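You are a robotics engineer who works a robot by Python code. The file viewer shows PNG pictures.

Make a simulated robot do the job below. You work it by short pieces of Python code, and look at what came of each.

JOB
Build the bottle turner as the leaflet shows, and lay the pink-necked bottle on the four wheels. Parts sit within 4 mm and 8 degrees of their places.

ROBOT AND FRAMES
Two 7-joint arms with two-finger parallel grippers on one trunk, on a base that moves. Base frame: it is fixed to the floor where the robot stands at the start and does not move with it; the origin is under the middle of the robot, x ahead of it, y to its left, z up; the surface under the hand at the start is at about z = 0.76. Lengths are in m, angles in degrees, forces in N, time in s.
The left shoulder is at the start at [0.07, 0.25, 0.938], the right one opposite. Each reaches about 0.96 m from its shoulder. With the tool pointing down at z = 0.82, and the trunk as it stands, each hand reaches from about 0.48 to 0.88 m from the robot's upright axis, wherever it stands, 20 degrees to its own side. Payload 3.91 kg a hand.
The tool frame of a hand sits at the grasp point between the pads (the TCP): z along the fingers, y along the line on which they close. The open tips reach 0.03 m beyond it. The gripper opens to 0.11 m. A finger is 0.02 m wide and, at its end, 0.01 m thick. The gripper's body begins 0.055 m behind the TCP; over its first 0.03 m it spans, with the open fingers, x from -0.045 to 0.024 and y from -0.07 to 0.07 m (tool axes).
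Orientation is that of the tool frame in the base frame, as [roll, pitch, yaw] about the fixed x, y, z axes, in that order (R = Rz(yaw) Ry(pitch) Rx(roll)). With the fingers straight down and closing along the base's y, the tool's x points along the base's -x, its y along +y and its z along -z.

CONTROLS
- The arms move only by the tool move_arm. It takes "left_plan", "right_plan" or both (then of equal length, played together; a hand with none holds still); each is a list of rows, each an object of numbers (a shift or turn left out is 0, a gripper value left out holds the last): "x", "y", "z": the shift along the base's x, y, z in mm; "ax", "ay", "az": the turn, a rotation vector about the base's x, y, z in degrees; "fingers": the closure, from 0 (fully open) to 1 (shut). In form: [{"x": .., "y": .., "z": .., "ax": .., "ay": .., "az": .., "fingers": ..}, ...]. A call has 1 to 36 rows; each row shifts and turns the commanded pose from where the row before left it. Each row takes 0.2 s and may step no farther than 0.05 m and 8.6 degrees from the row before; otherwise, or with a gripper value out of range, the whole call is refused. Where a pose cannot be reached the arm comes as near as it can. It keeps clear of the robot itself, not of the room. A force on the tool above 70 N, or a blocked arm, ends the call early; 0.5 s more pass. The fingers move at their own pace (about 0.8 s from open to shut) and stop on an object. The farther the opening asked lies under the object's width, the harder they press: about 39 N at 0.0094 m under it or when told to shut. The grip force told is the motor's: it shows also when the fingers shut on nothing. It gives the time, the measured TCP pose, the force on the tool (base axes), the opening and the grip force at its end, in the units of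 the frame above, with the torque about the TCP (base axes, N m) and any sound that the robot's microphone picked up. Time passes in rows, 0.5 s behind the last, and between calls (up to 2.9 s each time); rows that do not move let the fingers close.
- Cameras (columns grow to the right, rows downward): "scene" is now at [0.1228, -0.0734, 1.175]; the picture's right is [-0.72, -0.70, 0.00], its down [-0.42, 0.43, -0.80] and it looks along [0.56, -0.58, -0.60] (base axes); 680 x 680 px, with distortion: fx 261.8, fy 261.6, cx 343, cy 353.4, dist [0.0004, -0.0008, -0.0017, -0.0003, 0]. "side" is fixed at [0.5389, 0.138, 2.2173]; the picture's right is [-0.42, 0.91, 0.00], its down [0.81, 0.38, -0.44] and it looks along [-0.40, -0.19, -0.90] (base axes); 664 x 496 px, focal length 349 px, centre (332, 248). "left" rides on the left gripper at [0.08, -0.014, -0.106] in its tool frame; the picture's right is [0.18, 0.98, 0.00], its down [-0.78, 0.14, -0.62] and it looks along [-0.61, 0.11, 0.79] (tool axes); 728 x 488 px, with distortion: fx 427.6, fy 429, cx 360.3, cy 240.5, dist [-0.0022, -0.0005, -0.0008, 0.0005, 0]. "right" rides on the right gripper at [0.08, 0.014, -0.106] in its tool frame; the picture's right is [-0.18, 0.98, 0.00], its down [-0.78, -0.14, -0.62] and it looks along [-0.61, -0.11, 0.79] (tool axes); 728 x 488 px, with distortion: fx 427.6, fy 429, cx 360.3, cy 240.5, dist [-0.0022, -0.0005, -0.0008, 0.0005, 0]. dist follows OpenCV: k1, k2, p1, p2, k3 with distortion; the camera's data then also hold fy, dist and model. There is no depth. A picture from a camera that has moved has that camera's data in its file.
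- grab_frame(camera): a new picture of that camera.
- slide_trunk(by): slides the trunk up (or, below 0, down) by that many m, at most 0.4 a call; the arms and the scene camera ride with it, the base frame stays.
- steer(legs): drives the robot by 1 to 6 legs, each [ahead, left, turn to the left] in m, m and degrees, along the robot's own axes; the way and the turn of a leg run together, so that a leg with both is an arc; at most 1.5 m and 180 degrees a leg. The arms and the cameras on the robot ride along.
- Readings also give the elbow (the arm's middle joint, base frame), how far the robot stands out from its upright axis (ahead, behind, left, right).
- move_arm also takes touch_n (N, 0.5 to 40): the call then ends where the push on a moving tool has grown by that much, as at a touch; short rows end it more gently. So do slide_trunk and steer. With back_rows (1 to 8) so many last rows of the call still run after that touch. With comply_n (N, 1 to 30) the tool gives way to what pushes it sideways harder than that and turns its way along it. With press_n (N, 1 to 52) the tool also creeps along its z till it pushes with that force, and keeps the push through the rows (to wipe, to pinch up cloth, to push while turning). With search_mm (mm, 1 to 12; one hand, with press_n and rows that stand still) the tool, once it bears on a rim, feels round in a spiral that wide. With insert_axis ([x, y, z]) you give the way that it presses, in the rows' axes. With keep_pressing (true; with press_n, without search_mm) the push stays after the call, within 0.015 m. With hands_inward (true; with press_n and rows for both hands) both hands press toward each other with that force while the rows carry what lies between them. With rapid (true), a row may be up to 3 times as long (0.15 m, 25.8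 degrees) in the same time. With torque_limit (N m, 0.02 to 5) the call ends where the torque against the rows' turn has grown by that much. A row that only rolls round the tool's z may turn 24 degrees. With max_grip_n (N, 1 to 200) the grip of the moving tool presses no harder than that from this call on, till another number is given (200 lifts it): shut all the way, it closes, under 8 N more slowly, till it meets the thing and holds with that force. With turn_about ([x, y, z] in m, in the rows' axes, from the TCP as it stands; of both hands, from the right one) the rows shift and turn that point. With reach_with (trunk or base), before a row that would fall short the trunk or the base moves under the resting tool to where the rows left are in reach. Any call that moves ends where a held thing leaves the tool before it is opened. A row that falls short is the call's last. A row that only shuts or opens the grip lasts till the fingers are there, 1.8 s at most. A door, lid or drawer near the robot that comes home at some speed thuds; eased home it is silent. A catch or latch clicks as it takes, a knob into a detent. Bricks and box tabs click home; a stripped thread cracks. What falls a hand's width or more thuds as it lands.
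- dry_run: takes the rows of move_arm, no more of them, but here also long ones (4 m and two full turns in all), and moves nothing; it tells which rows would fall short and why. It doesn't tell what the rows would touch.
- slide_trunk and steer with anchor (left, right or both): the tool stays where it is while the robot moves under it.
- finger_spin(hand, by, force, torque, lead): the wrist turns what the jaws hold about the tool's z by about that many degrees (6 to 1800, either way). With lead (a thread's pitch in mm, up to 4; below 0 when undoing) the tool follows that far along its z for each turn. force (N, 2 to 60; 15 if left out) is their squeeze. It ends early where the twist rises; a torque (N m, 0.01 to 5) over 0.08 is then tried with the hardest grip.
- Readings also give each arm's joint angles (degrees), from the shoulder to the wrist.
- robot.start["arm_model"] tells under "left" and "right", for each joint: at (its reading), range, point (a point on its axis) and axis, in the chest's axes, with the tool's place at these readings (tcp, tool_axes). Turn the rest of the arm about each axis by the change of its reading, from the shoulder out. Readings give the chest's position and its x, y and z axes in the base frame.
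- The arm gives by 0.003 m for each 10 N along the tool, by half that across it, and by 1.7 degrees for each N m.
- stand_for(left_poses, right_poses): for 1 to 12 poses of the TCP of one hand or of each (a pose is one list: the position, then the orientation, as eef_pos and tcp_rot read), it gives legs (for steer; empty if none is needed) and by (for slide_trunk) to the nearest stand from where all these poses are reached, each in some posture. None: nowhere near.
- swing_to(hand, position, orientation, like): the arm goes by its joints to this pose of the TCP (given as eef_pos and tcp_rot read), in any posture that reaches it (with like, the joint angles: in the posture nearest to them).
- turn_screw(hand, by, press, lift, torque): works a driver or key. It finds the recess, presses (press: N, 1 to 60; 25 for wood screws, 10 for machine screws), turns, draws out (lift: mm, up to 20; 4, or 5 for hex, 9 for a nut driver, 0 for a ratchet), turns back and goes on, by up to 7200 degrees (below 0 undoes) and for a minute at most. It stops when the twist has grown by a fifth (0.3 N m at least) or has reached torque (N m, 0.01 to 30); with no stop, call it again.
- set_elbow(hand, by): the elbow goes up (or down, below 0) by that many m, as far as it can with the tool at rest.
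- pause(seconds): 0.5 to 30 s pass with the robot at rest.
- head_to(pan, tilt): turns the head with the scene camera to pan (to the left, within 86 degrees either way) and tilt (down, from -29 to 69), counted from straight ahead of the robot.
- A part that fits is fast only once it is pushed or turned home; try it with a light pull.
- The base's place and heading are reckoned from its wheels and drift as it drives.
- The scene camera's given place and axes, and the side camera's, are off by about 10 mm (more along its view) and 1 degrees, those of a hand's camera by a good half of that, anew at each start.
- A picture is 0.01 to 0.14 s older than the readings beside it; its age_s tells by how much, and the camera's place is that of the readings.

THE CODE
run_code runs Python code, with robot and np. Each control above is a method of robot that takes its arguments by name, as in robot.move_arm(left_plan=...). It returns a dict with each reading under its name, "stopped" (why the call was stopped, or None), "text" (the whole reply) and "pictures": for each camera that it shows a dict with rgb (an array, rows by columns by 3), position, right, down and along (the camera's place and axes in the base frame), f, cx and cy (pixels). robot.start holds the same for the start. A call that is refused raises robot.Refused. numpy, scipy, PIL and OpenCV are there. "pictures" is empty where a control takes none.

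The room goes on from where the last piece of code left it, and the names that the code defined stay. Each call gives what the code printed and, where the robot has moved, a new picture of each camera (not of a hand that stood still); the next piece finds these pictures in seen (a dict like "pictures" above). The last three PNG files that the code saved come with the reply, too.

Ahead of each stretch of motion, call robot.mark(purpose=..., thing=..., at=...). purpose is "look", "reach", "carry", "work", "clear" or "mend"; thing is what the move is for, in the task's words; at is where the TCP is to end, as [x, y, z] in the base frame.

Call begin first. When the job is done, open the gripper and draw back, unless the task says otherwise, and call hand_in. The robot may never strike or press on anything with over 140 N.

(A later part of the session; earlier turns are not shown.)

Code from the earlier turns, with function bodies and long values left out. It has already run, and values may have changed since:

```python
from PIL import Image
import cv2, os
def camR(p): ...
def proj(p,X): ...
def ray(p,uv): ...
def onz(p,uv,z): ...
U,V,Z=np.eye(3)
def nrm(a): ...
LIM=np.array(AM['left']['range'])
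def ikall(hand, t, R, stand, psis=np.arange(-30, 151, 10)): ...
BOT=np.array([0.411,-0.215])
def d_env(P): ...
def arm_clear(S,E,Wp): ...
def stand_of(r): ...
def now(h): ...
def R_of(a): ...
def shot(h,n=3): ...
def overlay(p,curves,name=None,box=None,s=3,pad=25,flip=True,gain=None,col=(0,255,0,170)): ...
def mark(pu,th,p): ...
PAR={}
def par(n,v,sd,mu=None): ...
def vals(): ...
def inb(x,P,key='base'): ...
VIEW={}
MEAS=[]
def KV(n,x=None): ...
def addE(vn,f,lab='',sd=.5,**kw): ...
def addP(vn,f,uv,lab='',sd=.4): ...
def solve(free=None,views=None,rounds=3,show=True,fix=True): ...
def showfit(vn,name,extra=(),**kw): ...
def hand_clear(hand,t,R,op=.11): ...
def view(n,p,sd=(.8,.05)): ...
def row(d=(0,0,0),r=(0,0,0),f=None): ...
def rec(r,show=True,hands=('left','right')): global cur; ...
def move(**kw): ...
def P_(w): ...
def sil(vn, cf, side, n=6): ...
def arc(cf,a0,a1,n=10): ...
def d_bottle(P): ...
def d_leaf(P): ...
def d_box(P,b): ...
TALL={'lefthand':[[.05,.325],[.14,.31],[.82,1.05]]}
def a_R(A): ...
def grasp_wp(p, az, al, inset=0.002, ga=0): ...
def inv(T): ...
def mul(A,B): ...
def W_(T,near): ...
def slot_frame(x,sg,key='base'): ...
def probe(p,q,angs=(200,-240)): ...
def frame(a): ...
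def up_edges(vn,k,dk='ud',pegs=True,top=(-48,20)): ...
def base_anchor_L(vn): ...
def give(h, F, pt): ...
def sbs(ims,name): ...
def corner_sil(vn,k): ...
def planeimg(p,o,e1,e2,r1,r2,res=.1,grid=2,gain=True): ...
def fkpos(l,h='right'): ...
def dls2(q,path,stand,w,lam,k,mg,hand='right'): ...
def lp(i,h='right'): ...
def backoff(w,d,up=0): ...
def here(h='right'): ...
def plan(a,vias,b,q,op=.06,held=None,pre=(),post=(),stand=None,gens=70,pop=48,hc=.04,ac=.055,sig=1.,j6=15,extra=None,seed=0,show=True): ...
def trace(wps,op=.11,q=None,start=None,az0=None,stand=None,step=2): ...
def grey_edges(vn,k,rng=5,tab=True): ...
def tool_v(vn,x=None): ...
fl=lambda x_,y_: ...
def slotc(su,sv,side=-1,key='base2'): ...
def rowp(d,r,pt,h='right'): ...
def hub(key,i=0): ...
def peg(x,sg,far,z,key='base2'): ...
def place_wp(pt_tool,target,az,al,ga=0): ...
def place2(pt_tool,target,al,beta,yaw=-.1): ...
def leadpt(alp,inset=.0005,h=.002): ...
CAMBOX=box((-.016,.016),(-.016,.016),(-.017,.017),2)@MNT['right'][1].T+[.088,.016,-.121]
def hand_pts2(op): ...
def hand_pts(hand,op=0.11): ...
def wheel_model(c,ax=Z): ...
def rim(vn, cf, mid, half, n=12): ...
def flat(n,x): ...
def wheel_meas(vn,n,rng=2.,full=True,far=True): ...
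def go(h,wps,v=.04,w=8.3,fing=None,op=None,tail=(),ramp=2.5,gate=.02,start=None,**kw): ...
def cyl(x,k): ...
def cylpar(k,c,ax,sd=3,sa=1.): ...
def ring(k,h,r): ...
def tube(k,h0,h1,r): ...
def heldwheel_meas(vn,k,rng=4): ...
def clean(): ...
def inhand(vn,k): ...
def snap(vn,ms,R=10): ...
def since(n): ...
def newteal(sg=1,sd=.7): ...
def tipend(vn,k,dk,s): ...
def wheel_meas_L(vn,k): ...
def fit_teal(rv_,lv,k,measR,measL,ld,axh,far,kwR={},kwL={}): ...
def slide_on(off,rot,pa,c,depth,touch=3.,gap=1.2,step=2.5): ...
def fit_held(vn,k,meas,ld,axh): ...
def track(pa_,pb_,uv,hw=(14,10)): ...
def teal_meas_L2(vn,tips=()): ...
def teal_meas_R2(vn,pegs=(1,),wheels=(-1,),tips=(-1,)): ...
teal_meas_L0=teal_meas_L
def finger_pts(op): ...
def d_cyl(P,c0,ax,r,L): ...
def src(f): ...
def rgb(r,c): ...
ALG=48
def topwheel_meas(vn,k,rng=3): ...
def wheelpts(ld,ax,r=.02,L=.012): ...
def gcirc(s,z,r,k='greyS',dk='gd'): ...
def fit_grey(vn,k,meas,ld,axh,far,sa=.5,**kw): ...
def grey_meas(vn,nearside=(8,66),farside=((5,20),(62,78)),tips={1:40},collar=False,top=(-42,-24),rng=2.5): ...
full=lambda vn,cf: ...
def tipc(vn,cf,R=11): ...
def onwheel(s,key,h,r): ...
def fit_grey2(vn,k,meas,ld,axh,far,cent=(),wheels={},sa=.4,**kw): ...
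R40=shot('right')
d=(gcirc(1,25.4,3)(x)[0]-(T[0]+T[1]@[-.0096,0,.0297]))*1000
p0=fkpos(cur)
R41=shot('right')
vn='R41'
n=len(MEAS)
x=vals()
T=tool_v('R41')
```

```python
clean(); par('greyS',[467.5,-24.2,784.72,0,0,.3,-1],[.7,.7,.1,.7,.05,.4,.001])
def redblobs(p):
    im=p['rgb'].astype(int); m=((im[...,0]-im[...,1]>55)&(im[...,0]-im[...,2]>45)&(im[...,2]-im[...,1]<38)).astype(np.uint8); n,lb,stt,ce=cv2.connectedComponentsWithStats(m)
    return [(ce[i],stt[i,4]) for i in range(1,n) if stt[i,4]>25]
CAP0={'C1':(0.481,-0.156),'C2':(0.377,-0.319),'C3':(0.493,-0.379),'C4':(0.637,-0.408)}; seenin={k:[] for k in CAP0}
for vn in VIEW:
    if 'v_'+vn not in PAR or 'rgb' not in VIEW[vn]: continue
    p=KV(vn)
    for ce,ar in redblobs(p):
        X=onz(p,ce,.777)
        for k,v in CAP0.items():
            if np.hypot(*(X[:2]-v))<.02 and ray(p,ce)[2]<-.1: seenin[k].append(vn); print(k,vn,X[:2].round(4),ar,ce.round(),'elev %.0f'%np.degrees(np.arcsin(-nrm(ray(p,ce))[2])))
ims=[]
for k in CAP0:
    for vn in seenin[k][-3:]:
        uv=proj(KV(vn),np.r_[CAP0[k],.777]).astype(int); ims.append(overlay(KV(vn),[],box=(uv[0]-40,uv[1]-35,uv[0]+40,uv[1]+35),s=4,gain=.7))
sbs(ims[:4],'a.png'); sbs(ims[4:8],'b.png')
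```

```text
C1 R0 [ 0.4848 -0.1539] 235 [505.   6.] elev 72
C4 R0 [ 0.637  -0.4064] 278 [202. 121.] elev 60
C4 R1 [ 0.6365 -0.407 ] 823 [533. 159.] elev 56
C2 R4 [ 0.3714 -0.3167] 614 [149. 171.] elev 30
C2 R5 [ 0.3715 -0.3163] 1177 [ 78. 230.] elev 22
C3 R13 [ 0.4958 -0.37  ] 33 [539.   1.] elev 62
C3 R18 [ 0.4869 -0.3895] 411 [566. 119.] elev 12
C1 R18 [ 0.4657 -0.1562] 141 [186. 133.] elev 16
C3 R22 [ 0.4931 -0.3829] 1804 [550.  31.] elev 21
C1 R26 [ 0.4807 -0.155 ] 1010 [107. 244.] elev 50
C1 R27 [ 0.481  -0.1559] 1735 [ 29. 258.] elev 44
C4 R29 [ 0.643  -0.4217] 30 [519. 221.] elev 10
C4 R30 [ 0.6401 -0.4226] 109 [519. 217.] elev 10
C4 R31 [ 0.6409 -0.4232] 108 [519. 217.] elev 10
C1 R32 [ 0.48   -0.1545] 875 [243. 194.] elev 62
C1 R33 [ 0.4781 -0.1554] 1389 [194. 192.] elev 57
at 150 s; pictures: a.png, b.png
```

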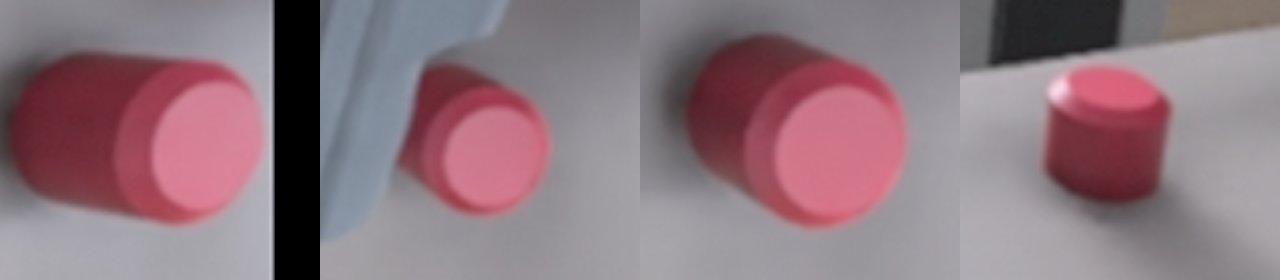

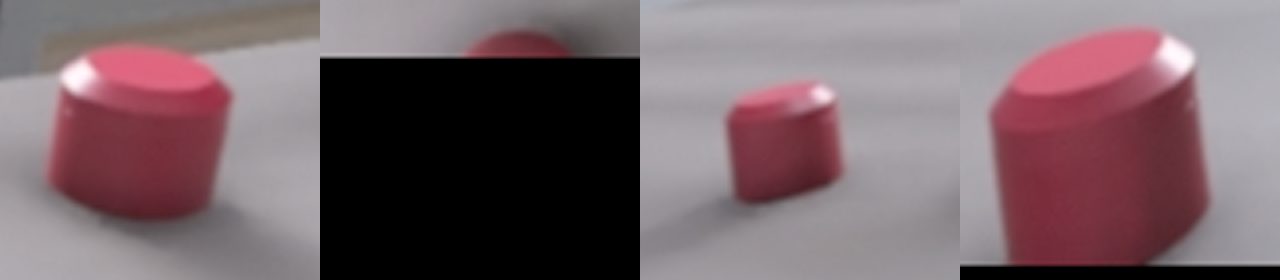

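```python
CAP0['C2']=(0.3715,-0.3165); CAP0['C3']=(.493,-.382); CAP0['C1']=(.480,-.155); CAP0['C4']=(.6365,-.407)
for k,v in CAP0.items(): par(k,np.array(v)*1000,5)
par('cd',[8,14,2],2)
redf=lambda im: 300*(im[...,0]-im[...,1])/(im[...,0]+im[...,1]+30)
def cap_meas(vn,n,rng=3.,bot=True,sides=(-1,1)):
    m=len(MEAS); cd=lambda x:x['cd']*1e-3
    addE(vn,rim(vn,lambda x:(flat(n,x)+Z*cd(x)[1],Z,cd(x)[0]-cd(x)[2]),0,70,8),n+'tn',rng=1.5,sd=.7)
    el=np.degrees(np.arcsin(nrm(KV(vn)['position']-flat(n,vals()))[2]))
    if el<42: addE(vn,rim(vn,lambda x:(flat(n,x)+Z*cd(x)[1],Z,cd(x)[0]-cd(x)[2]),180,50,8),n+'tf',rng=rng)
    else: addE(vn,rim(vn,lambda x:(flat(n,x)+Z*(cd(x)[1]-cd(x)[2]),Z,cd(x)[0]),180,80,10),n+'cf',rng=rng)
    if bot: addE(vn,rim(vn,lambda x:(flat(n,x),Z,cd(x)[0]),0,70,8),n+'b',rng=rng,sd=.7)
    for s in sides: addE(vn,sil(vn,lambda x:(flat(n,x)+Z*.002,flat(n,x)+Z*.010,cd(x)[0]),s,5),n+'s',rng=rng)
    return since(m)
clean(); vs=[]
for n,vl in {'C1':['R26','R27','R33'],'C2':['R4','R5'],'C3':['R22','R18'],'C4':['R1']}.items():
    for i,vn in enumerate(vl):
        v2=vn+'c'; VIEW[v2]=dict(VIEW[vn]); VIEW[v2]['name']=v2; par('v_'+v2,PAR['v_'+vn][0],[.7]*3+[.1]*3); vs.append(v2)
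        ms=cap_meas(v2,n); d=snap(v2,ms,8)
        if i==0: dw=camR(KV(v2))@d; los=nrm(flat(n,vals())-KV(v2)['position']); PAR[n][0]+=(dw-los*dw[2]/los[2])[:2]
        else: PAR['v_'+v2][0][:3]-=d
solve(free=['cd','C1','C2','C3','C4']+['v_'+v for v in vs],views=vs,rounds=5,fix=False)
sbs([showfit(v,None,s=5,gain=.7,pad=8) for v in vs[:4]],'a.png'); sbs([showfit(v,None,s=5,gain=.7,pad=8) for v in vs[4:]],'b.png'); clean()
```

```text
cd [ 7.83 14.55  1.84] +- [0.03 0.09 0.05]
C1 [ 482.05 -156.34] +- [0.55 0.47]
C2 [ 374.47 -319.09] +- [0.85 0.78]
C3 [ 496.21 -378.47] +- [0.85 0.82]
C4 [ 637.42 -405.94] +- [0.92 0.85]
v_R26c [-1.48 -0.36  0.18 -0.03 -0.08 -0.01] +- 
v_R27c [-0.36 -0.09 -0.51 -0.   -0.05  0.01] +- 
v_R33c [ 0.52 -0.33  0.62  0.01  0.05  0.01] +- 
v_R4c [ 0.14  0.19 -0.17  0.02 -0.03 -0.01] +- 
v_R5c [-0.29 -0.45  0.37 -0.02  0.01 -0.04] +- 
v_R22c [-1.16 -0.85 -1.96  0.19 -0.05 -0.02] +- 
v_R18c [-1.33 -1.68 -4.43  0.01 -0.16 -0.  ] +- 
v_R1c [ 0.1  -0.1  -0.08 -0.01 -0.    0.03] +- 
R26c:C1tn[8] 0.0/0.1; R26c:C1cf[10] 0.0/0.1; R26c:C1b[7] 0.1/0.1; R26c:C1s[5] 0.0/0.0; R26c:C1s[5] 0.0/0.0; R27c:C1tn[8] 0.0/0.1; R27c:C1cf[6] 0.1/0.1; R27c:C1b[6] 0.2/0.3; R27c:C1s[5] 0.0/0.1; R27c:C1s[5] -0.1/0.1; R33c:C1tn[8] -0.1/0.1; R33c:C1cf[10] -0.0/0.2; R33c:C1b[8] -0.0/0.2; R33c:C1s[5] 0.0/0.1; R33c:C1s[5] -0.1/0.1; R4c:C2tn[8] -0.1/0.2; R4c:C2tf[5] 0.2/1.3; R4c:C2b[8] 0.2/0.2; R4c:C2s[5] -0.4/0.4; R4c:C2s[5] 0.2/0.0; R5c:C2tn[8] -0.3/0.3; R5c:C2tf[8] -0.3/0.6; R5c:C2b[7] -0.0/0.4; R5c:C2s[5] -0.0/0.2; R5c:C2s[5] 0.1/0.1; R22c:C3tn[8] 0.1/0.1; R22c:C3tf[8] 0.1/0.1; R22c:C3b[2] 0.3/0.0; R22c:C3s[5] 0.2/0.1; R22c:C3s[5] -0.3/0.1; R18c:C3tn[8] 0.1/0.2; R18c:C3tf[6] -0.1/1.4; R18c:C3b[8] -0.2/0.2; R18c:C3s[5] -0.1/0.1; R18c:C3s[5] 0.1/0.1; R1c:C4tn[7] 0.1/0.3; R1c:C4cf[7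] 0.3/1.1; R1c:C4b[8] 0.1/0.2; R1c:C4s[2] 1.2/1.1; R1c:C4s[4] -0.2/2.0
at 150 s; pictures: a.png, b.png
```

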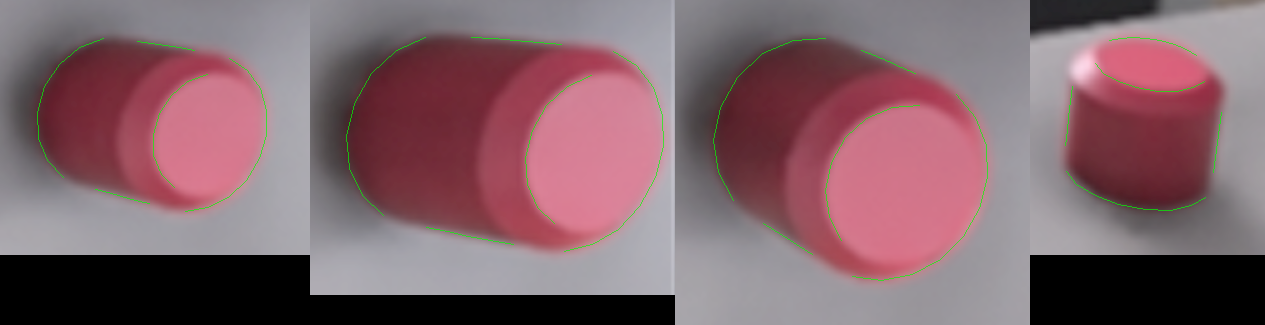

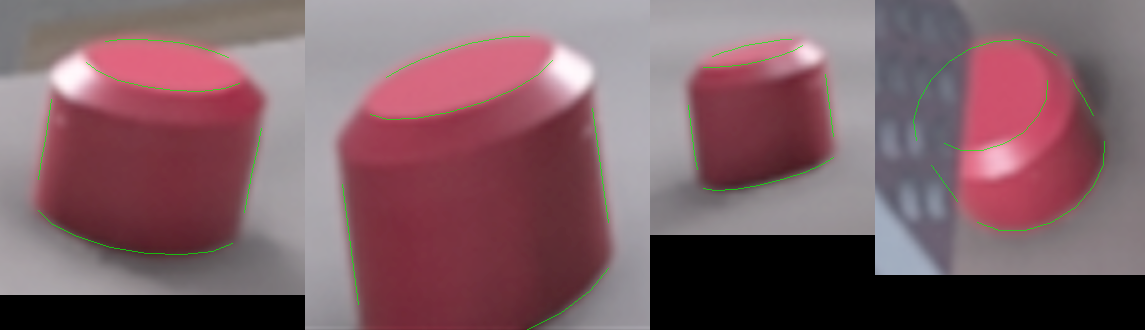

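```python
PAR['cd'][0][:]=[7.9,14.3,1.9]; x=vals(); sd_=stand_of(cur); HELD=None
for n in ('C1','C2','C3','C4'):
    for al in (-52,48):
        out=[]
        for az in range(-210,151,15):
            g_=grasp_wp(flat(n,x)+Z*.002,az,al,inset=.0005); hc=hand_clear('right',*P_(g_),.034)
            if hc<.022: continue
            best=None
            for ps_,qq,S_,E_,W2_ in ikall('right',*P_(g_),sd_,psis=[60,80,100,120]):
                ac=arm_clear(S_,E_,W2_); mg=np.minimum(qq-LIM[:,0],LIM[:,1]-qq).min()
                if ac>.035 and mg>8:
                    sc_=min(ac,.07)*100-abs(ps_-95)/25+min(mg,25)/10+(qq[5]>0)
                    if best is None or sc_>best[0]: best=(sc_,ps_,qq.round().astype(int),round(ac,3))
            if best: out.append('   az %d hc %.3f sw %d %s ac %.3f'%(az,hc,*best[1:]))
        print(n,al); print('\n'.join(out))
```

```text
C1 -52
   az -180 hc 0.022 sw 120 [  53   31 -118   48  -51   79   23] ac 0.066
C1 48
   az 75 hc 0.023 sw 120 [  57   22 -126   68   79  -84    8] ac 0.055
C2 -52
   az -210 hc 0.023 sw 100 [ 10  58 -62  66 -67  75  32] ac 0.120
   az 0 hc 0.034 sw 100 [-32  52 -45  97 118  54 -50] ac 0.132
   az 15 hc 0.035 sw 100 [-41  49 -30  95 100  36 -48] ac 0.151
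   az 30 hc 0.040 sw 100 [-45  48 -21  92  69  22 -29] ac 0.165
   az 45 hc 0.046 sw 100 [-45  49 -17  88  21  20   9] ac 0.175
   az 60 hc 0.054 sw 100 [-42  51 -17  84 -11  27  34] ac 0.180
   az 75 hc 0.056 sw 100 [-36  54 -19  80 -27  37  41] ac 0.181
   az 90 hc 0.049 sw 100 [-29  57 -25  76 -37  47  43] ac 0.177
   az 105 hc 0.042 sw 100 [-19  59 -33  72 -45  55  42] ac 0.169
   az 120 hc 0.037 sw 100 [ -9  59 -43  69 -52  63  39] ac 0.157
   az 135 hc 0.034 sw 100 [  1  59 -53  67 -59  69  36] ac 0.141
   az 150 hc 0.023 sw 100 [ 10  58 -62  66 -67  75  32] ac 0.120
C2 48
   az -180 hc 0.034 sw 100 [-32  53 -44  99 124  52 126] ac 0.127
   az -165 hc 0.035 sw 100 [-41  51 -30  97 109  34 125] ac 0.144
   az -150 hc 0.039 sw 100 [-45  50 -21  94  82  19 140] ac 0.158
   az -135 hc 0.045 sw 80 [ -48   37    0   91  -44   17 -117] ac 0.168
   az -120 hc 0.053 sw 100 [ -42   52  -16   87  -16   22 -141] ac 0.173
   az -105 hc 0.055 sw 100 [ -37   55  -19   83  -33   32 -133] ac 0.174
   az -90 hc 0.048 sw 100 [ -30   58  -24   79  -42   42 -132] ac 0.170
   az -75 hc 0.041 sw 100 [ -21   60  -32   76  -49   51 -134] ac 0.163
   az -60 hc 0.036 sw 100 [ -11   61  -41   73  -56   58 -137] ac 0.150
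   az -45 hc 0.034 sw 100 [  -1   61  -51   72  -63   65 -141] ac 0.134
   az -30 hc 0.029 sw 100 [   8   60  -60   71  -70   70 -145] ac 0.115
C3 -52
   az -210 hc 0.116 sw 100 [ 30  46 -73  28 -63  92  14] ac 0.140
   az -195 hc 0.111 sw 100 [ 33  44 -77  29 -72  93   8] ac 0.124
   az -180 hc 0.108 sw 100 [ 35  44 -80  34 -81  93   4] ac 0.114
   az -165 hc 0.089 sw 100 [ 36  44 -83  41 -91  93   1] ac 0.104
   az -150 hc 0.074 sw 100 [  36   44  -85   49 -101   92   -1] ac 0.092
   az -135 hc 0.063 sw 100 [  36   45  -87   57 -111   92   -4] ac 0.076
   az -120 hc 0.043 sw 120 [  49   44 -115   65 -106   82   -2] ac 0.065
   az -15 hc 0.023 sw 100 [-14  58 -52  91 140  56 -47] ac 0.046
   az 0 hc 0.050 sw 100 [-24  57 -39  89 124  41 -48] ac 0.086
   az 15 hc 0.067 sw 100 [-30  56 -30  85 100  26 -37] ac 0.124
   az 30 hc 0.079 sw 100 [-31  56 -25  80  54  19  -2] ac 0.158
   az 45 hc 0.095 sw 100 [-29  57 -24  74  10  25  32] ac 0.187
   az 60 hc 0.109 sw 100 [-23  58 -27  67 -11  37  43] ac 0.212
   az 75 hc 0.112 sw 100 [-14  58 -34  60 -22  50  44] ac 0.231
   az 90 hc 0.118 sw 100 [ -3  58 -43  52 -30  62  42] ac 0.238
   az 105 hc 0.125 sw 100 [  8  56 -52  44 -38  72  36] ac 0.219
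   az 120 hc 0.130 sw 100 [ 17  53 -61  37 -45  81  29] ac 0.193
   az 135 hc 0.123 sw 100 [ 25  49 -68  31 -54  88  22] ac 0.165
   az 150 hc 0.116 sw 100 [ 30  46 -73  28 -63  92  14] ac 0.140
C3 48
   az -195 hc 0.023 sw 100 [-14  59 -51  93 146  53 129] ac 0.046
   az -180 hc 0.050 sw 100 [-24  58 -39  91 132  38 126] ac 0.085
   az -165 hc 0.067 sw 100 [-30  57 -30  87 110  23 134] ac 0.121
   az -150 hc 0.081 sw 80 [ -37   45   -5   82  -23    9 -118] ac 0.154
   az -135 hc 0.100 sw 100 [ -29   58  -24   77    5   20 -143] ac 0.182
   az -120 hc 0.108 sw 100 [ -24   59  -27   70  -16   32 -131] ac 0.206
   az -105 hc 0.112 sw 100 [ -15   60  -33   64  -26   45 -131] ac 0.225
   az -90 hc 0.117 sw 100 [  -5   60  -41   57  -34   56 -135] ac 0.238
   az -75 hc 0.124 sw 100 [   5   58  -50   50  -41   67 -140] ac 0.224
   az -60 hc 0.129 sw 100 [  15   56  -59   44  -48   75 -147] ac 0.204
   az -45 hc 0.122 sw 100 [  22   53  -66   40  -56   81 -154] ac 0.182
   az -30 hc 0.115 sw 100 [ 28  50 -72  38 116 -85  19] ac 0.161
   az -15 hc 0.110 sw 100 [ 31  49 -76  39 107 -88  13] ac 0.144
   az 0 hc 0.108 sw 100 [ 34  48 -79  42  98 -89   8] ac 0.130
   az 15 hc 0.094 sw 100 [ 35  47 -82  48  89 -89   4] ac 0.116
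   az 30 hc 0.076 sw 100 [ 36  47 -84  54  79 -89   1] ac 0.101
   az 45 hc 0.063 sw 100 [ 35  48 -86  61  69 -89  -2] ac 0.083
   az 60 hc 0.043 sw 100 [ 34  49 -87  68  58 -89  -6] ac 0.061
C4 -52
   az -120 hc 0.118 sw 100 [  44   25  -89   11 -119   82  -38] ac 0.039
   az -105 hc 0.145 sw 100 [  42   36  -89   38 -131   83  -31] ac 0.067
   az -90 hc 0.131 sw 100 [  39   41  -89   52 -142   81  -32] ac 0.069
   az -75 hc 0.102 sw 120 [  49   44 -115   62 -140   72  -25] ac 0.073
   az -60 hc 0.068 sw 100 [ 30  50 -84  69  12 -73 141] ac 0.053
   az -30 hc 0.061 sw 100 [ 15  56 -72  76 -15 -56 133] ac 0.038
   az -15 hc 0.077 sw 100 [  7  58 -63  76 -29 -43 131] ac 0.064
   az 0 hc 0.117 sw 100 [  0  59 -54  73 131  29 -44] ac 0.103
   az 15 hc 0.138 sw 100 [ -4  59 -48  69  93  18 -18] ac 0.146
   az 30 hc 0.166 sw 100 [ -3  59 -46  61  34  21  29] ac 0.190
   az 45 hc 0.182 sw 100 [  3  58 -49  51   5  34  48] ac 0.222
   az 60 hc 0.195 sw 100 [ 12  55 -55  38  -8  51  50] ac 0.212
C4 48
   az -210 hc 0.069 sw 100 [ 16  58 -71  77 -10 -53 -51] ac 0.050
   az -195 hc 0.083 sw 100 [  8  60 -62  77 -23 -40 -54] ac 0.074
   az -180 hc 0.115 sw 100 [  1  60 -54  74 140  26 128] ac 0.110
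   az -165 hc 0.136 sw 80 [-14  52 -22  70 109   2 130] ac 0.150
   az -150 hc 0.166 sw 100 [  -2   60  -47   63   28   16 -145] ac 0.191
   az -135 hc 0.183 sw 100 [   3   59  -49   54   -1   30 -126] ac 0.222
   az -120 hc 0.197 sw 100 [  11   57  -55   43  -13   46 -126] ac 0.218
   az -105 hc 0.186 sw 100 [  22   51  -63   25  -20   65 -132] ac 0.181
   az 60 hc 0.120 sw 100 [  44   32  -89   26 -118   83  148] ac 0.068
   az 75 hc 0.143 sw 100 [  42   39  -89   43 -129   81  149] ac 0.081
   az 90 hc 0.127 sw 100 [  39   44  -88   55 -141   79  147] ac 0.080
   az 105 hc 0.105 sw 100 [ 35  48 -87  64  27 -75 -36] ac 0.074
   az 120 hc 0.075 sw 100 [ 30  52 -84  70  15 -70 -41] ac 0.064
   az 135 hc 0.072 sw 100 [ 24  55 -78  75   2 -63 -46] ac 0.047
   az 150 hc 0.069 sw 100 [ 16  58 -71  77 -10 -53 -51] ac 0.050
at 150 s; pictures: none, as the robot has not moved
```

```python
print(BOT,CAMBOX.min(0),CAMBOX.max(0))
for n,al,azs in [('C1',-52,range(-210,-119,15)),('C1',48,range(-60,61,15))]:
    for az in azs:
        g_=grasp_wp(flat(n,x)+Z*.002,az,al,inset=.0005); t,R=P_(g_); Ph=hand_pts('right',.03); Pw=Ph@R.T+t; fi=Ph[:,2]>-.05
        s='%s al %d az %d fing %.3f body %.3f grey %.3f'%(n,al,az,d_env(Pw[fi]).min(),d_env(Pw[~fi]).min(),d_box(Pw,TALL['grey']).min())
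        for ps_,qq,S_,E_,W2_ in ikall('right',t,R,sd_,psis=[105]):
            if qq[5]>0: s+=' %s ac %.3f'%(qq.round().astype(int),arm_clear(S_,E_,W2_))
        print(s)
```

```text
[ 0.411 -0.215] [ 0.0624 -0.0039 -0.1443] [ 0.1136  0.0359 -0.0977]
C1 al -52 az -210 fing 0.018 body 0.025 grey 0.082 [ 41  43 -95  54 -50  72  38] ac 0.073
C1 al -52 az -195 fing 0.019 body 0.044 grey 0.063 [ 44  38 -98  50 -57  79  32] ac 0.060
C1 al -52 az -180 fing 0.023 body 0.061 grey 0.050 [  46   33 -100   48  -66   84   27] ac 0.050
C1 al -52 az -165 fing 0.030 body 0.045 grey 0.037 [  48   30 -102   48  -74   88   21] ac 0.028
C1 al -52 az -150 fing 0.036 body 0.009 grey 0.017 [  48   27 -104   50  -83   91   16] ac -0.007
C1 al -52 az -135 fing 0.037 body -0.002 grey -0.006 [  49   25 -106   54  -93   93   12] ac -0.011
C1 al -52 az -120 fing 0.032 body -0.011 grey -0.005 [  49   24 -108   59 -103   94    8] ac 0.018
C1 al 48 az -60 fing 0.019 body -0.010 grey 0.095 [  33   53  -89   69  -40   48 -129] ac 0.075
C1 al 48 az -45 fing 0.020 body 0.011 grey 0.091 [  38   49  -92   64  -47   58 -133] ac 0.082
C1 al 48 az -30 fing 0.018 body 0.032 grey 0.088 [  42   45  -96   59  -53   67 -138] ac 0.073
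C1 al 48 az -15 fing 0.018 body 0.052 grey 0.067 [  45   40  -98   56  -60   74 -144] ac 0.065
C1 al 48 az 0 fing 0.022 body 0.059 grey 0.051 [  47   36 -101   54  -68   80 -150] ac 0.055
C1 al 48 az 15 fing 0.029 body 0.036 grey 0.037 [  48   32 -103   54  -76   84 -156] ac 0.034
C1 al 48 az 30 fing 0.035 body 0.023 grey 0.017 [  49   30 -105   56  -85   87 -161] ac 0.004
C1 al 48 az 45 fing 0.036 body 0.026 grey -0.006 [  50   28 -107   59  -94   89 -166] ac 0.003
C1 al 48 az 60 fing 0.031 body 0.037 grey -0.006 [  50   27 -109   63 -103   91 -170] ac 0.028
at 150 s; pictures: none, as the robot has not moved
```

```python
a=here(); q=cur['right_joint angles']; print(a)
G=grasp_wp(flat('C1',x)+Z*.0025,-190,-52,inset=.0005); H=backoff(G,.02,.03)
wps,qe=plan(a,[[.47,.0,.93,-125,-30,0],[.50,-.10,.90,-165,-40,0]],H,q,op=.03,pre=[a+np.r_[0,.014,.012,0,0,0]],j6=20,gens=90)
p=trace(wps,op=.03)
```

```text
[  0.4482   0.0283   0.8553 -89.5857 -42.4833  -0.1115]
len 16.7 bend 0.3 bottle 0.035 leaf 0.040 {} arm [0.058 0.058 0.058] err 0.000 dq 6 j3min -124
   end [  49.   41. -100.   57.  -60.   82.   34.] sw 105
   end [  52.   40. -106.   57.  -55.   80.   33.] sw 110
   end [ 46.  41. -93.  57. -65.  85.  35.] sw 99
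cost 17.1
[[   0.448    0.042    0.867  -89.586  -42.483   -0.112]
 [   0.453   -0.02     0.939 -138.282  -42.697    0.326]
 [   0.459   -0.042    0.941 -175.423  -45.664   -0.33 ]
 [   0.515   -0.162    0.841 -190.     -52.       0.   ]]
r n=18   [ 49  41 -99  57 -60  82  34] sw 105 arm 0.058 hand 0.033@16 err 0.000
0 [0.45 0.04 0.86] [  63    7 -123   73 -103   92   10  113] 0.113
2 [0.45 0.02 0.91] [  66   13 -119   80  -96   94   19  110] 0.086
4 [0.45 0.   0.93] [  66   19 -115   83  -90   94   28  107] 0.076
6 [ 0.45 -0.02  0.94] [  65   26 -111   85  -85   91   37  104] 0.075
8 [ 0.45 -0.03  0.94] [  64   31 -108   85  -79   88   44  102] 0.080
10 [ 0.46 -0.03  0.94] [  62   36 -104   85  -74   83   51  100] 0.089
12 [ 0.47 -0.06  0.93] [  58   42 -102   84  -68   78   54  100] 0.070
14 [ 0.49 -0.11  0.88] [  53   43 -100   72  -63   78   45  102] 0.066
16 [ 0.51 -0.16  0.85] [  49   41 -100   59  -60   82   35  104] 0.086
at 150 s; pictures: none, as the robot has not moved
```

```python
for vias in ([[.47,-.005,.925,-130,-42,0],[.495,-.07,.92,-170,-46,0]],[[.465,-.005,.925,-130,-40,0],[.485,-.065,.925,-172,-45,0]]):
    w2,qe=plan(a,vias,H,q,op=.03,pre=[a+np.r_[0,.014,.012,0,0,0]],j6=20,gens=0)
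    p=trace(w2,op=.03)
```

```text
len 16.3 bend 0.2 bottle 0.035 leaf 0.006 {'grey': 0.002, 'leaf': 0.034} arm [0.036 0.036 0.036] err 0.000 dq 4 j3min -124
   end [  49.   41. -100.   57.  -59.   82.   34.] sw 105
   end [  52.   40. -107.   57.  -55.   80.   33.] sw 110
   end [ 46.  41. -93.  57. -64.  85.  35.] sw 99
cost 89.9
[[   0.448    0.042    0.867  -89.586  -42.483   -0.112]
 [   0.47    -0.005    0.925 -130.     -42.       0.   ]
 [   0.495   -0.07     0.92  -170.     -46.       0.   ]
 [   0.515   -0.162    0.841 -190.     -52.       0.   ]]
r n=16   [  49   41 -100   57  -60   82   34] sw 105 arm 0.036 hand 0.003@10 err 0.000
0 [0.45 0.04 0.86] [  63    7 -123   73 -103   92   10  113] 0.113
2 [0.45 0.03 0.9 ] [  65   12 -118   78  -96   94   18  110] 0.088
4 [0.46 0.01 0.92] [  66   19 -114   79  -90   93   26  107] 0.079
6 [ 0.47 -0.01  0.92] [  65   25 -111   79  -84   91   33  105] 0.078
8 [ 0.48 -0.03  0.92] [  63   30 -107   78  -79   88   40  103] 0.073
10 [ 0.49 -0.06  0.92] [  61   36 -104   77  -72   85   44  102] 0.044
12 [ 0.51 -0.11  0.89] [  55   41 -102   70  -65   82   42  102] 0.048
14 [ 0.51 -0.16  0.85] [  50   41 -100   59  -60   82   35  105] 0.087
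len 16.4 bend 0.2 bottle 0.035 leaf 0.016 {'grey': 0.002, 'leaf': 0.024} arm [0.047 0.047 0.047] err 0.000 dq 5 j3min -124
   end [  49.   41. -100.   57.  -60.   82.   34.] sw 105
   end [  52.   40. -106.   57.  -55.   80.   33.] sw 110
   end [ 46.  41. -93.  57. -65.  85.  35.] sw 99
cost 64.2
[[   0.448    0.042    0.867  -89.586  -42.483   -0.112]
 [   0.465   -0.005    0.925 -130.     -40.       0.   ]
 [   0.485   -0.065    0.925 -172.     -45.       0.   ]
 [   0.515   -0.162    0.841 -190.     -52.       0.   ]]
r n=17   [ 49  41 -99  57 -60  82  34] sw 105 arm 0.047 hand 0.019@11 err 0.000
0 [0.45 0.04 0.86] [  63    7 -123   73 -103   92   10  113] 0.113
2 [0.45 0.03 0.9 ] [  65   13 -119   79  -97   93   18  110] 0.088
4 [0.46 0.01 0.92] [  66   19 -114   81  -91   92   26  107] 0.078
6 [ 0.47 -0.01  0.92] [  65   25 -111   82  -86   90   34  105] 0.077
8 [ 0.47 -0.03  0.92] [  63   30 -108   81  -81   87   41  103] 0.082
10 [ 0.48 -0.05  0.92] [  61   35 -105   80  -75   84   46  101] 0.067
12 [ 0.49 -0.09  0.91] [  58   42 -102   77  -68   81   47  101] 0.047
14 [ 0.51 -0.14  0.86] [  51   42 -100   64  -62   81   39  104] 0.080
16 [ 0.52 -0.16  0.84] [ 49  41 -99  57 -60  82  34 105] 0.086
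at 150 s; pictures: none, as the robot has not moved
```

```python
mark('reach','first cap',G); r=go('right',wps,fing={3:.727},op=.03)
R42=shot('right'); view('R42',R42,(2.5,.2))
def locate_cap(vn,n,**kw):
    clean(); PAR['v_'+vn][0][:3]-=snap(vn,cap_meas(vn,n,**kw),14); solve(free=['v_'+vn],views=[vn],rounds=4,fix=False); showfit(vn,'a.png',s=8,gain=.7,pad=30); clean(); print(tool_v(vn)[0],now('right')[0],fkpos(cur))
locate_cap('R42','C1')
```

```text
r n=18   [ 49  41 -99  57 -60  82  34] sw 105 arm 0.058 hand 0.033@16 err 0.000
t 154.9 stop None
  right [ 0.5145 -0.1643  0.841 ] q [ 49  41 -98  58 -61  82  35] sw 104 F [ 0.8 -0.8  0.7] T [-0.03 -0.   -0.02] op 0.03 0.1
  at [ 0.5131 -0.164   0.8422] [-190.19  -51.77    0.19] off mm [-2.2 -1.8  1.5]
v_R42 [-1.33 -2.09 -2.03  0.08 -0.03 -0.01] +- 
R42:C1tn[8] 0.1/0.1; R42:C1tf[8] -0.0/0.2; R42:C1b[8] -0.3/0.6; R42:C1s[5] -0.2/0.1; R42:C1s[5] 0.2/0.0
[ 0.5154 -0.1636  0.8398] [ 0.5131 -0.164   0.8422] [ 0.5122 -0.1636  0.8438]
at 155 s; pictures: scene, right, side, a.png
```

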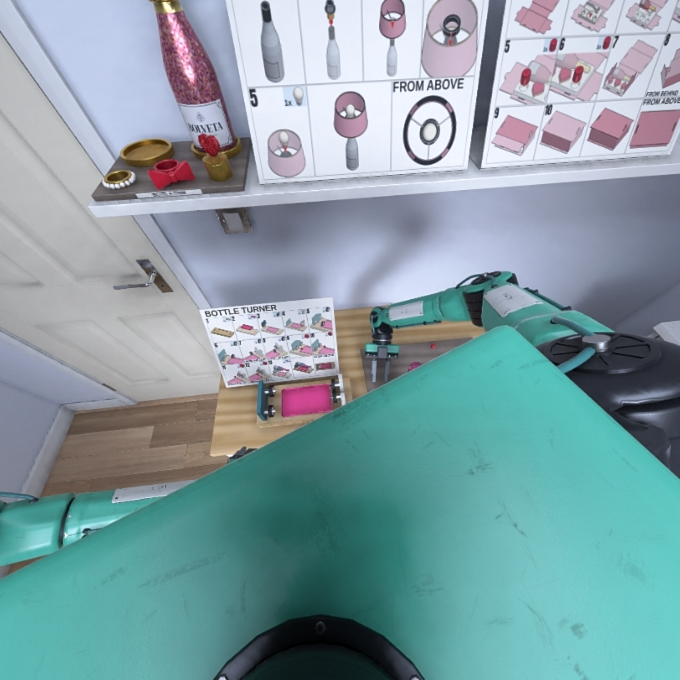

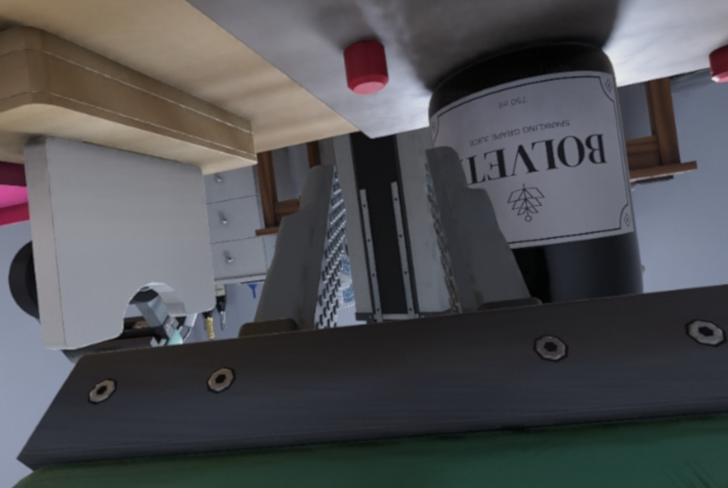

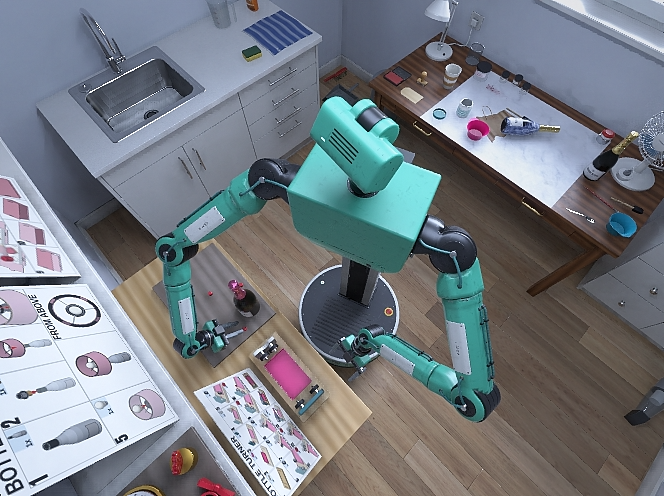

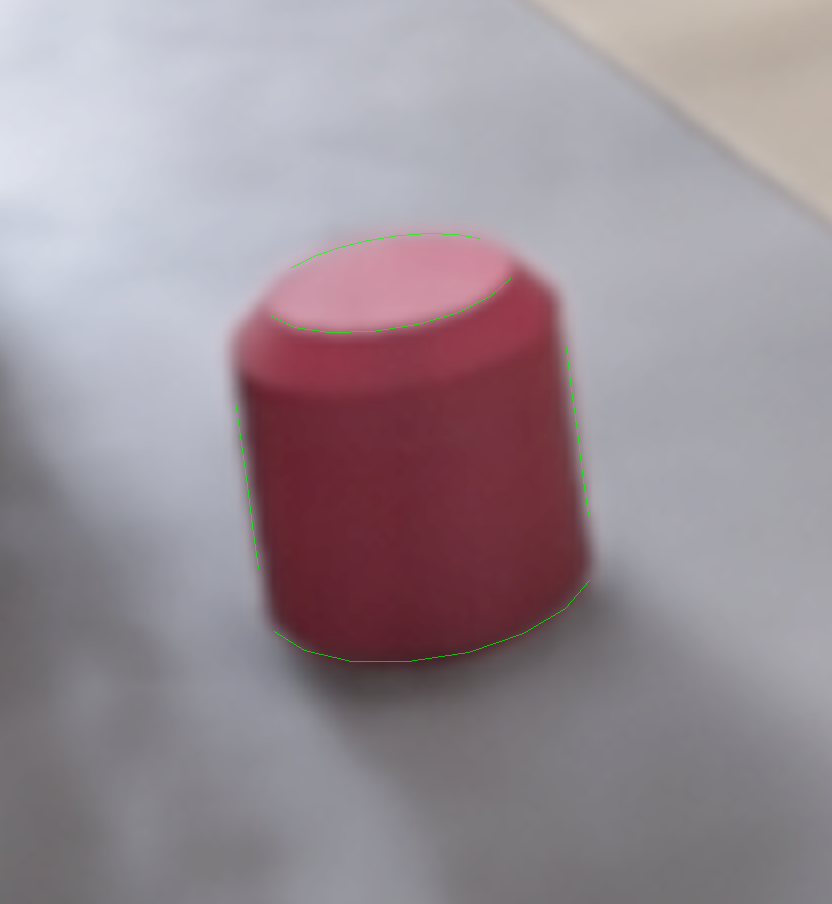

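```python
x=vals(); G=grasp_wp(flat('C1',x)+Z*.0024,-190,-52,inset=.0)
r=go('right',[G],v=.018,start=tool_v('R42'),tail=[dict(fingers=1.0)],max_grip_n=35,gate=.012)
R43=shot('right'); view('R43',R43,(2.5,.2))
Image.fromarray(R43['rgb']).rotate(180).crop((270,240,420,360)).resize((1200,960),Image.LANCZOS).save('b.png')
```

```text
r n=5    [ 45  36 -98  50 -60  81  31] sw 104 arm 0.057 hand 0.020@4 err 0.000
t 157.0 stop None
  right [ 0.4975 -0.1605  0.8016] q [ 45  37 -98  51 -61  81  32] sw 104 F [ 0.3  0.2 -0.1] T [ 0.    0.02 -0.03] op 0.0147 32.9
  at [ 0.4975 -0.1592  0.7995] [-190.19  -52.08    0.1 ] off mm [-1.8  0.2  1.3]
at 157 s; pictures: scene, right, side, b.png
```

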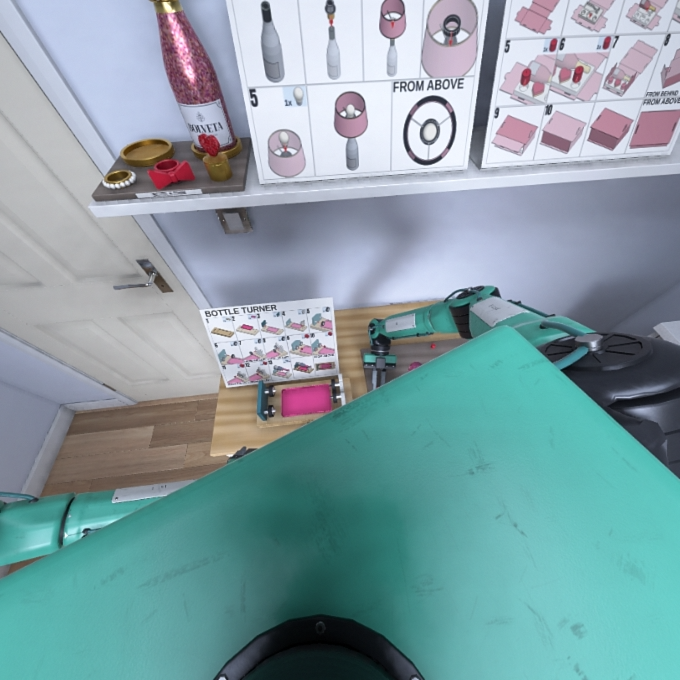

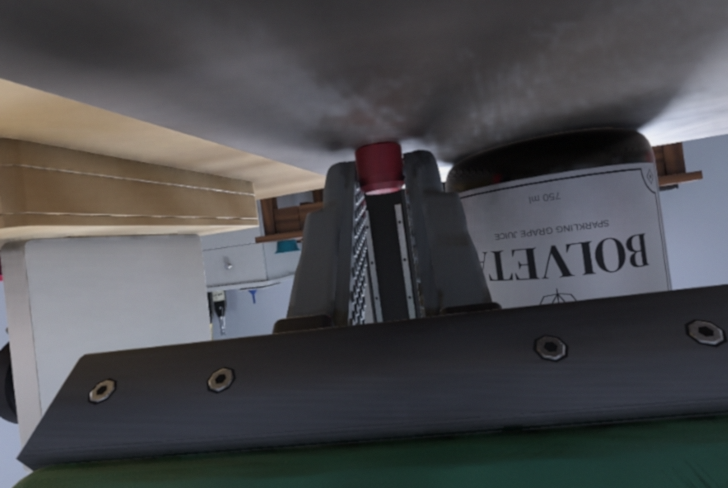

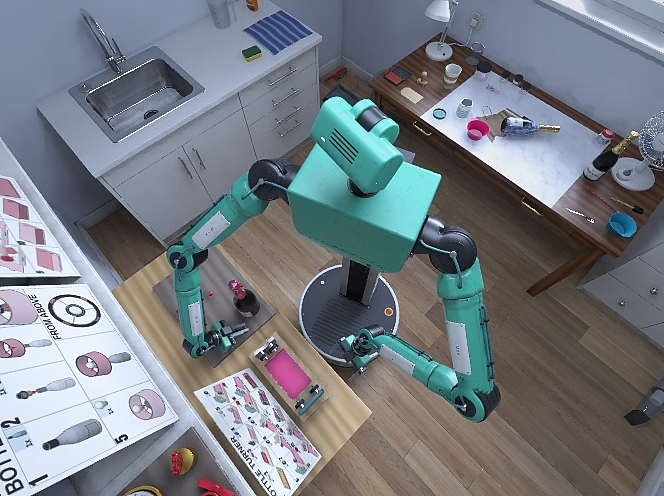

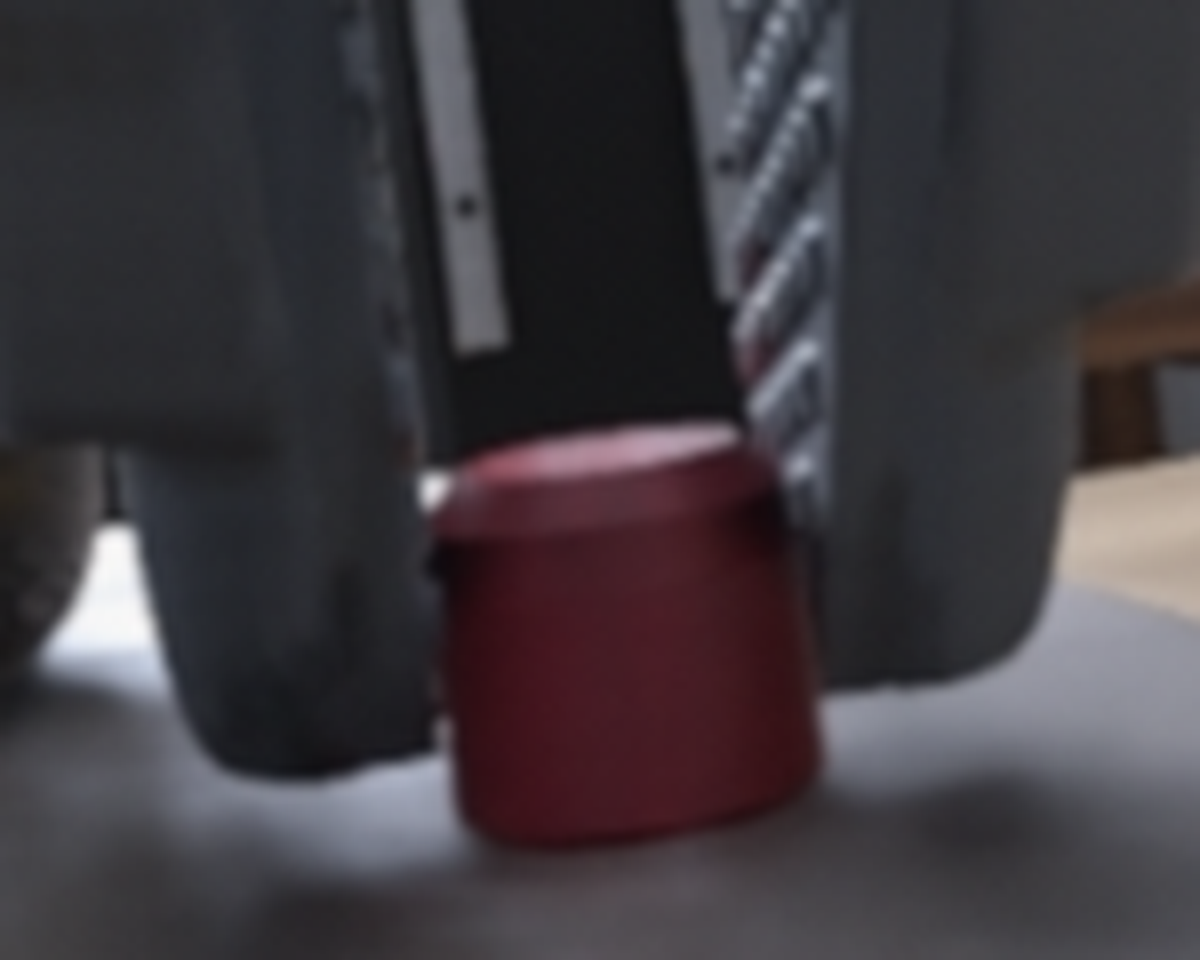

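```python
rg=lambda im: (im[...,0]-im[...,1])*1.5
def sidecap_meas(vn,k,rng=3):
    n=len(MEAS)
    addE(vn,rim(vn,ring(k,14.3,6),180,45,8),'tf',rng=rng); addE(vn,rim(vn,ring(k,14.3,6),0,55,8),'tn',rng=1.5,sd=.8); addE(vn,rim(vn,ring(k,0,7.9),0,65,10),'b',rng=rng)
    for s in (-1,1): addE(vn,sil(vn,tube(k,1.5,9,7.9),s,5),'s',rng=2,sd=1.,feat=rg)
    return since(n)
axT=R_of([0,-52,0]).T@Z
ldc,axc=fit_held('R43','c1',sidecap_meas,leadpt(-52,0,.0024),axT); print(leadpt(-52,0,.0024),'corner',(np.array([.0096,0,.0297])-ldc)@axT*1000)
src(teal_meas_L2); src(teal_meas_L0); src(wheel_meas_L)
HELD=wheelpts(ldc,axT,.008,.014); x=vals(); a=here(); q=cur['right_joint angles']; print(x['tealS'],x['ud'])
tpk=lambda x,far,z: inb(x,[far*x['ud'][2],x['ud'][3],z],'tealS')
Hv=place2(ldc,tpk(x,-1,35.6+4.5)+Z*.004,38,10); print(Hv)
wps,qe=plan(a,[[.50,-.10,.90,-165,-30,0],[.46,.05,.93,-120,5,0]],Hv,q,op=.016,held=HELD,pre=[a+np.r_[.004,0,.02,0,0,0]],j6=10,gens=100)
p=trace(wps,op=.016)
```

```text
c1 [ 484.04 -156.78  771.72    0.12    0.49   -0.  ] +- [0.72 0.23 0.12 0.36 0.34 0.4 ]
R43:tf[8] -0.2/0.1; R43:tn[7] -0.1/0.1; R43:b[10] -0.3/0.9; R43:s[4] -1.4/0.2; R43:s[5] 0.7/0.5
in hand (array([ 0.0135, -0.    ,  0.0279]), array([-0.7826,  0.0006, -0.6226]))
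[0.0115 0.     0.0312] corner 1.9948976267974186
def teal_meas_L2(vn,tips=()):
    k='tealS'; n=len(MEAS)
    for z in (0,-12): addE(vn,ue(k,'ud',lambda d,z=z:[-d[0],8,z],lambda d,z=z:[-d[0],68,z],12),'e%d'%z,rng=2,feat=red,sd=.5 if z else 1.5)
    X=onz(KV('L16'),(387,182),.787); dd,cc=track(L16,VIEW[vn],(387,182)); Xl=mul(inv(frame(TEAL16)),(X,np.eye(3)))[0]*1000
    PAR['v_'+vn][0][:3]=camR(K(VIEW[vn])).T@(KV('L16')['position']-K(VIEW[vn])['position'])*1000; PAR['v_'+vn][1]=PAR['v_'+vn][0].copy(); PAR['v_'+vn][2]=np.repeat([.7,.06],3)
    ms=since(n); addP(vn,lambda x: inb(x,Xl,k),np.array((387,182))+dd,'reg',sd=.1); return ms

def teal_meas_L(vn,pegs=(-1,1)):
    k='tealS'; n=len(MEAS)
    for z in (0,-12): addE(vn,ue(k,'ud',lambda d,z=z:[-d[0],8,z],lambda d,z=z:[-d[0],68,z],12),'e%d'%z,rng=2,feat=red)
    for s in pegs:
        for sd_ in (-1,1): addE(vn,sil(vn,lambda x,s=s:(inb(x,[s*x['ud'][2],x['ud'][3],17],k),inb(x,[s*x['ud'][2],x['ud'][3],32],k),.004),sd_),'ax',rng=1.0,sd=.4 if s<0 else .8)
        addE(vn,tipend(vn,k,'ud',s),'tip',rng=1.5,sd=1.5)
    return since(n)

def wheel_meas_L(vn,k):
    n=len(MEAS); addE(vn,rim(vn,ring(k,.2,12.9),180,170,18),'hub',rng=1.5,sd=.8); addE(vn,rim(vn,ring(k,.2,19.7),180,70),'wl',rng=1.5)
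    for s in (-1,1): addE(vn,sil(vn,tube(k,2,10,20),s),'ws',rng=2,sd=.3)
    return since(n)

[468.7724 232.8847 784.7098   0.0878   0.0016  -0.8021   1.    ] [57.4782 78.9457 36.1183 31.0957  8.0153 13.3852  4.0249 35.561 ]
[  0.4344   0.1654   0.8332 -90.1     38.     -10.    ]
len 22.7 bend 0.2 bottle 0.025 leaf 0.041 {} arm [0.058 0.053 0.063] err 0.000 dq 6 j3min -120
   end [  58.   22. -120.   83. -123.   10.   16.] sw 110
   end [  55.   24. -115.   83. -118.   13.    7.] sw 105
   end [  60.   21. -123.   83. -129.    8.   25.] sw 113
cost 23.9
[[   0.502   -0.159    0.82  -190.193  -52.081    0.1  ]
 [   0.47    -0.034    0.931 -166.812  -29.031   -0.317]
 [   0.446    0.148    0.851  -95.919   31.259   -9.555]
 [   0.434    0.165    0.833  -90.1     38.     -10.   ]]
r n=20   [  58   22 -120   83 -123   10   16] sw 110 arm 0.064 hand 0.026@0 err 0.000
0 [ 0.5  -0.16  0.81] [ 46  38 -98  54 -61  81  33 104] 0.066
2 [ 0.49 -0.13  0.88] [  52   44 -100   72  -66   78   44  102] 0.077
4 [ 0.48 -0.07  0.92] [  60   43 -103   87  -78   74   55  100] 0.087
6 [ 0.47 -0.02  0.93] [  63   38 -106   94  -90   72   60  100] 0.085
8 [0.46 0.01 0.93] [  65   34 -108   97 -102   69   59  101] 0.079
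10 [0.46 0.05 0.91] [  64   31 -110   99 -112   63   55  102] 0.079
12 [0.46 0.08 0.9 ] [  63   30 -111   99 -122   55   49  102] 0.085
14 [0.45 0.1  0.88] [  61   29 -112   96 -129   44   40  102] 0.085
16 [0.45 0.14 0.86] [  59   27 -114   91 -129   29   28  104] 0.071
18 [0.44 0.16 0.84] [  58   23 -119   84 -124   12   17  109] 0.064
at 157 s; pictures: c.png
```

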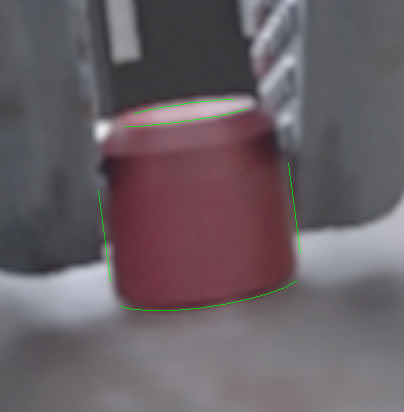

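```python
ldc=np.array([.0121,0,.0303]); Hv=place2(ldc,tpk(x,-1,35.6+5)+Z*.003,38,10); wps[-1]=Hv
mark('carry','first cap onto the near teal axle',place2(ldc,tpk(x,-1,25.6),38,10)); r=go('right',wps)
R44=shot('right'); view('R44',R44,(2.5,.2)); L24=shot('left'); view('L24',L24,(2.5,.2))
Image.fromarray(R44['rgb']).rotate(180).crop((130,240,450,460)).resize((1280,880),Image.LANCZOS).save('a.png')
Image.fromarray(L24['rgb']).rotate(180).crop((320,190,480,310)).resize((1280,960),Image.LANCZOS).save('b.png')
```

```text
r n=20   [  58   23 -120   83 -123   10   16] sw 110 arm 0.065 hand 0.027@0 err 0.000
t 162.1 stop None
  right [0.4338 0.1661 0.8363] q [  58   23 -119   84 -124   11   16] sw 109 F [ 0.1 -0.3  1.2] T [ 0.02  0.02 -0.07] op 0.0147 32.1
  at [0.4346 0.1634 0.8368] [-90.24  37.86  -9.72] off mm [-0.3 -1.2  1.9]
at 162 s; pictures: scene, right, side, a.png, b.png
```

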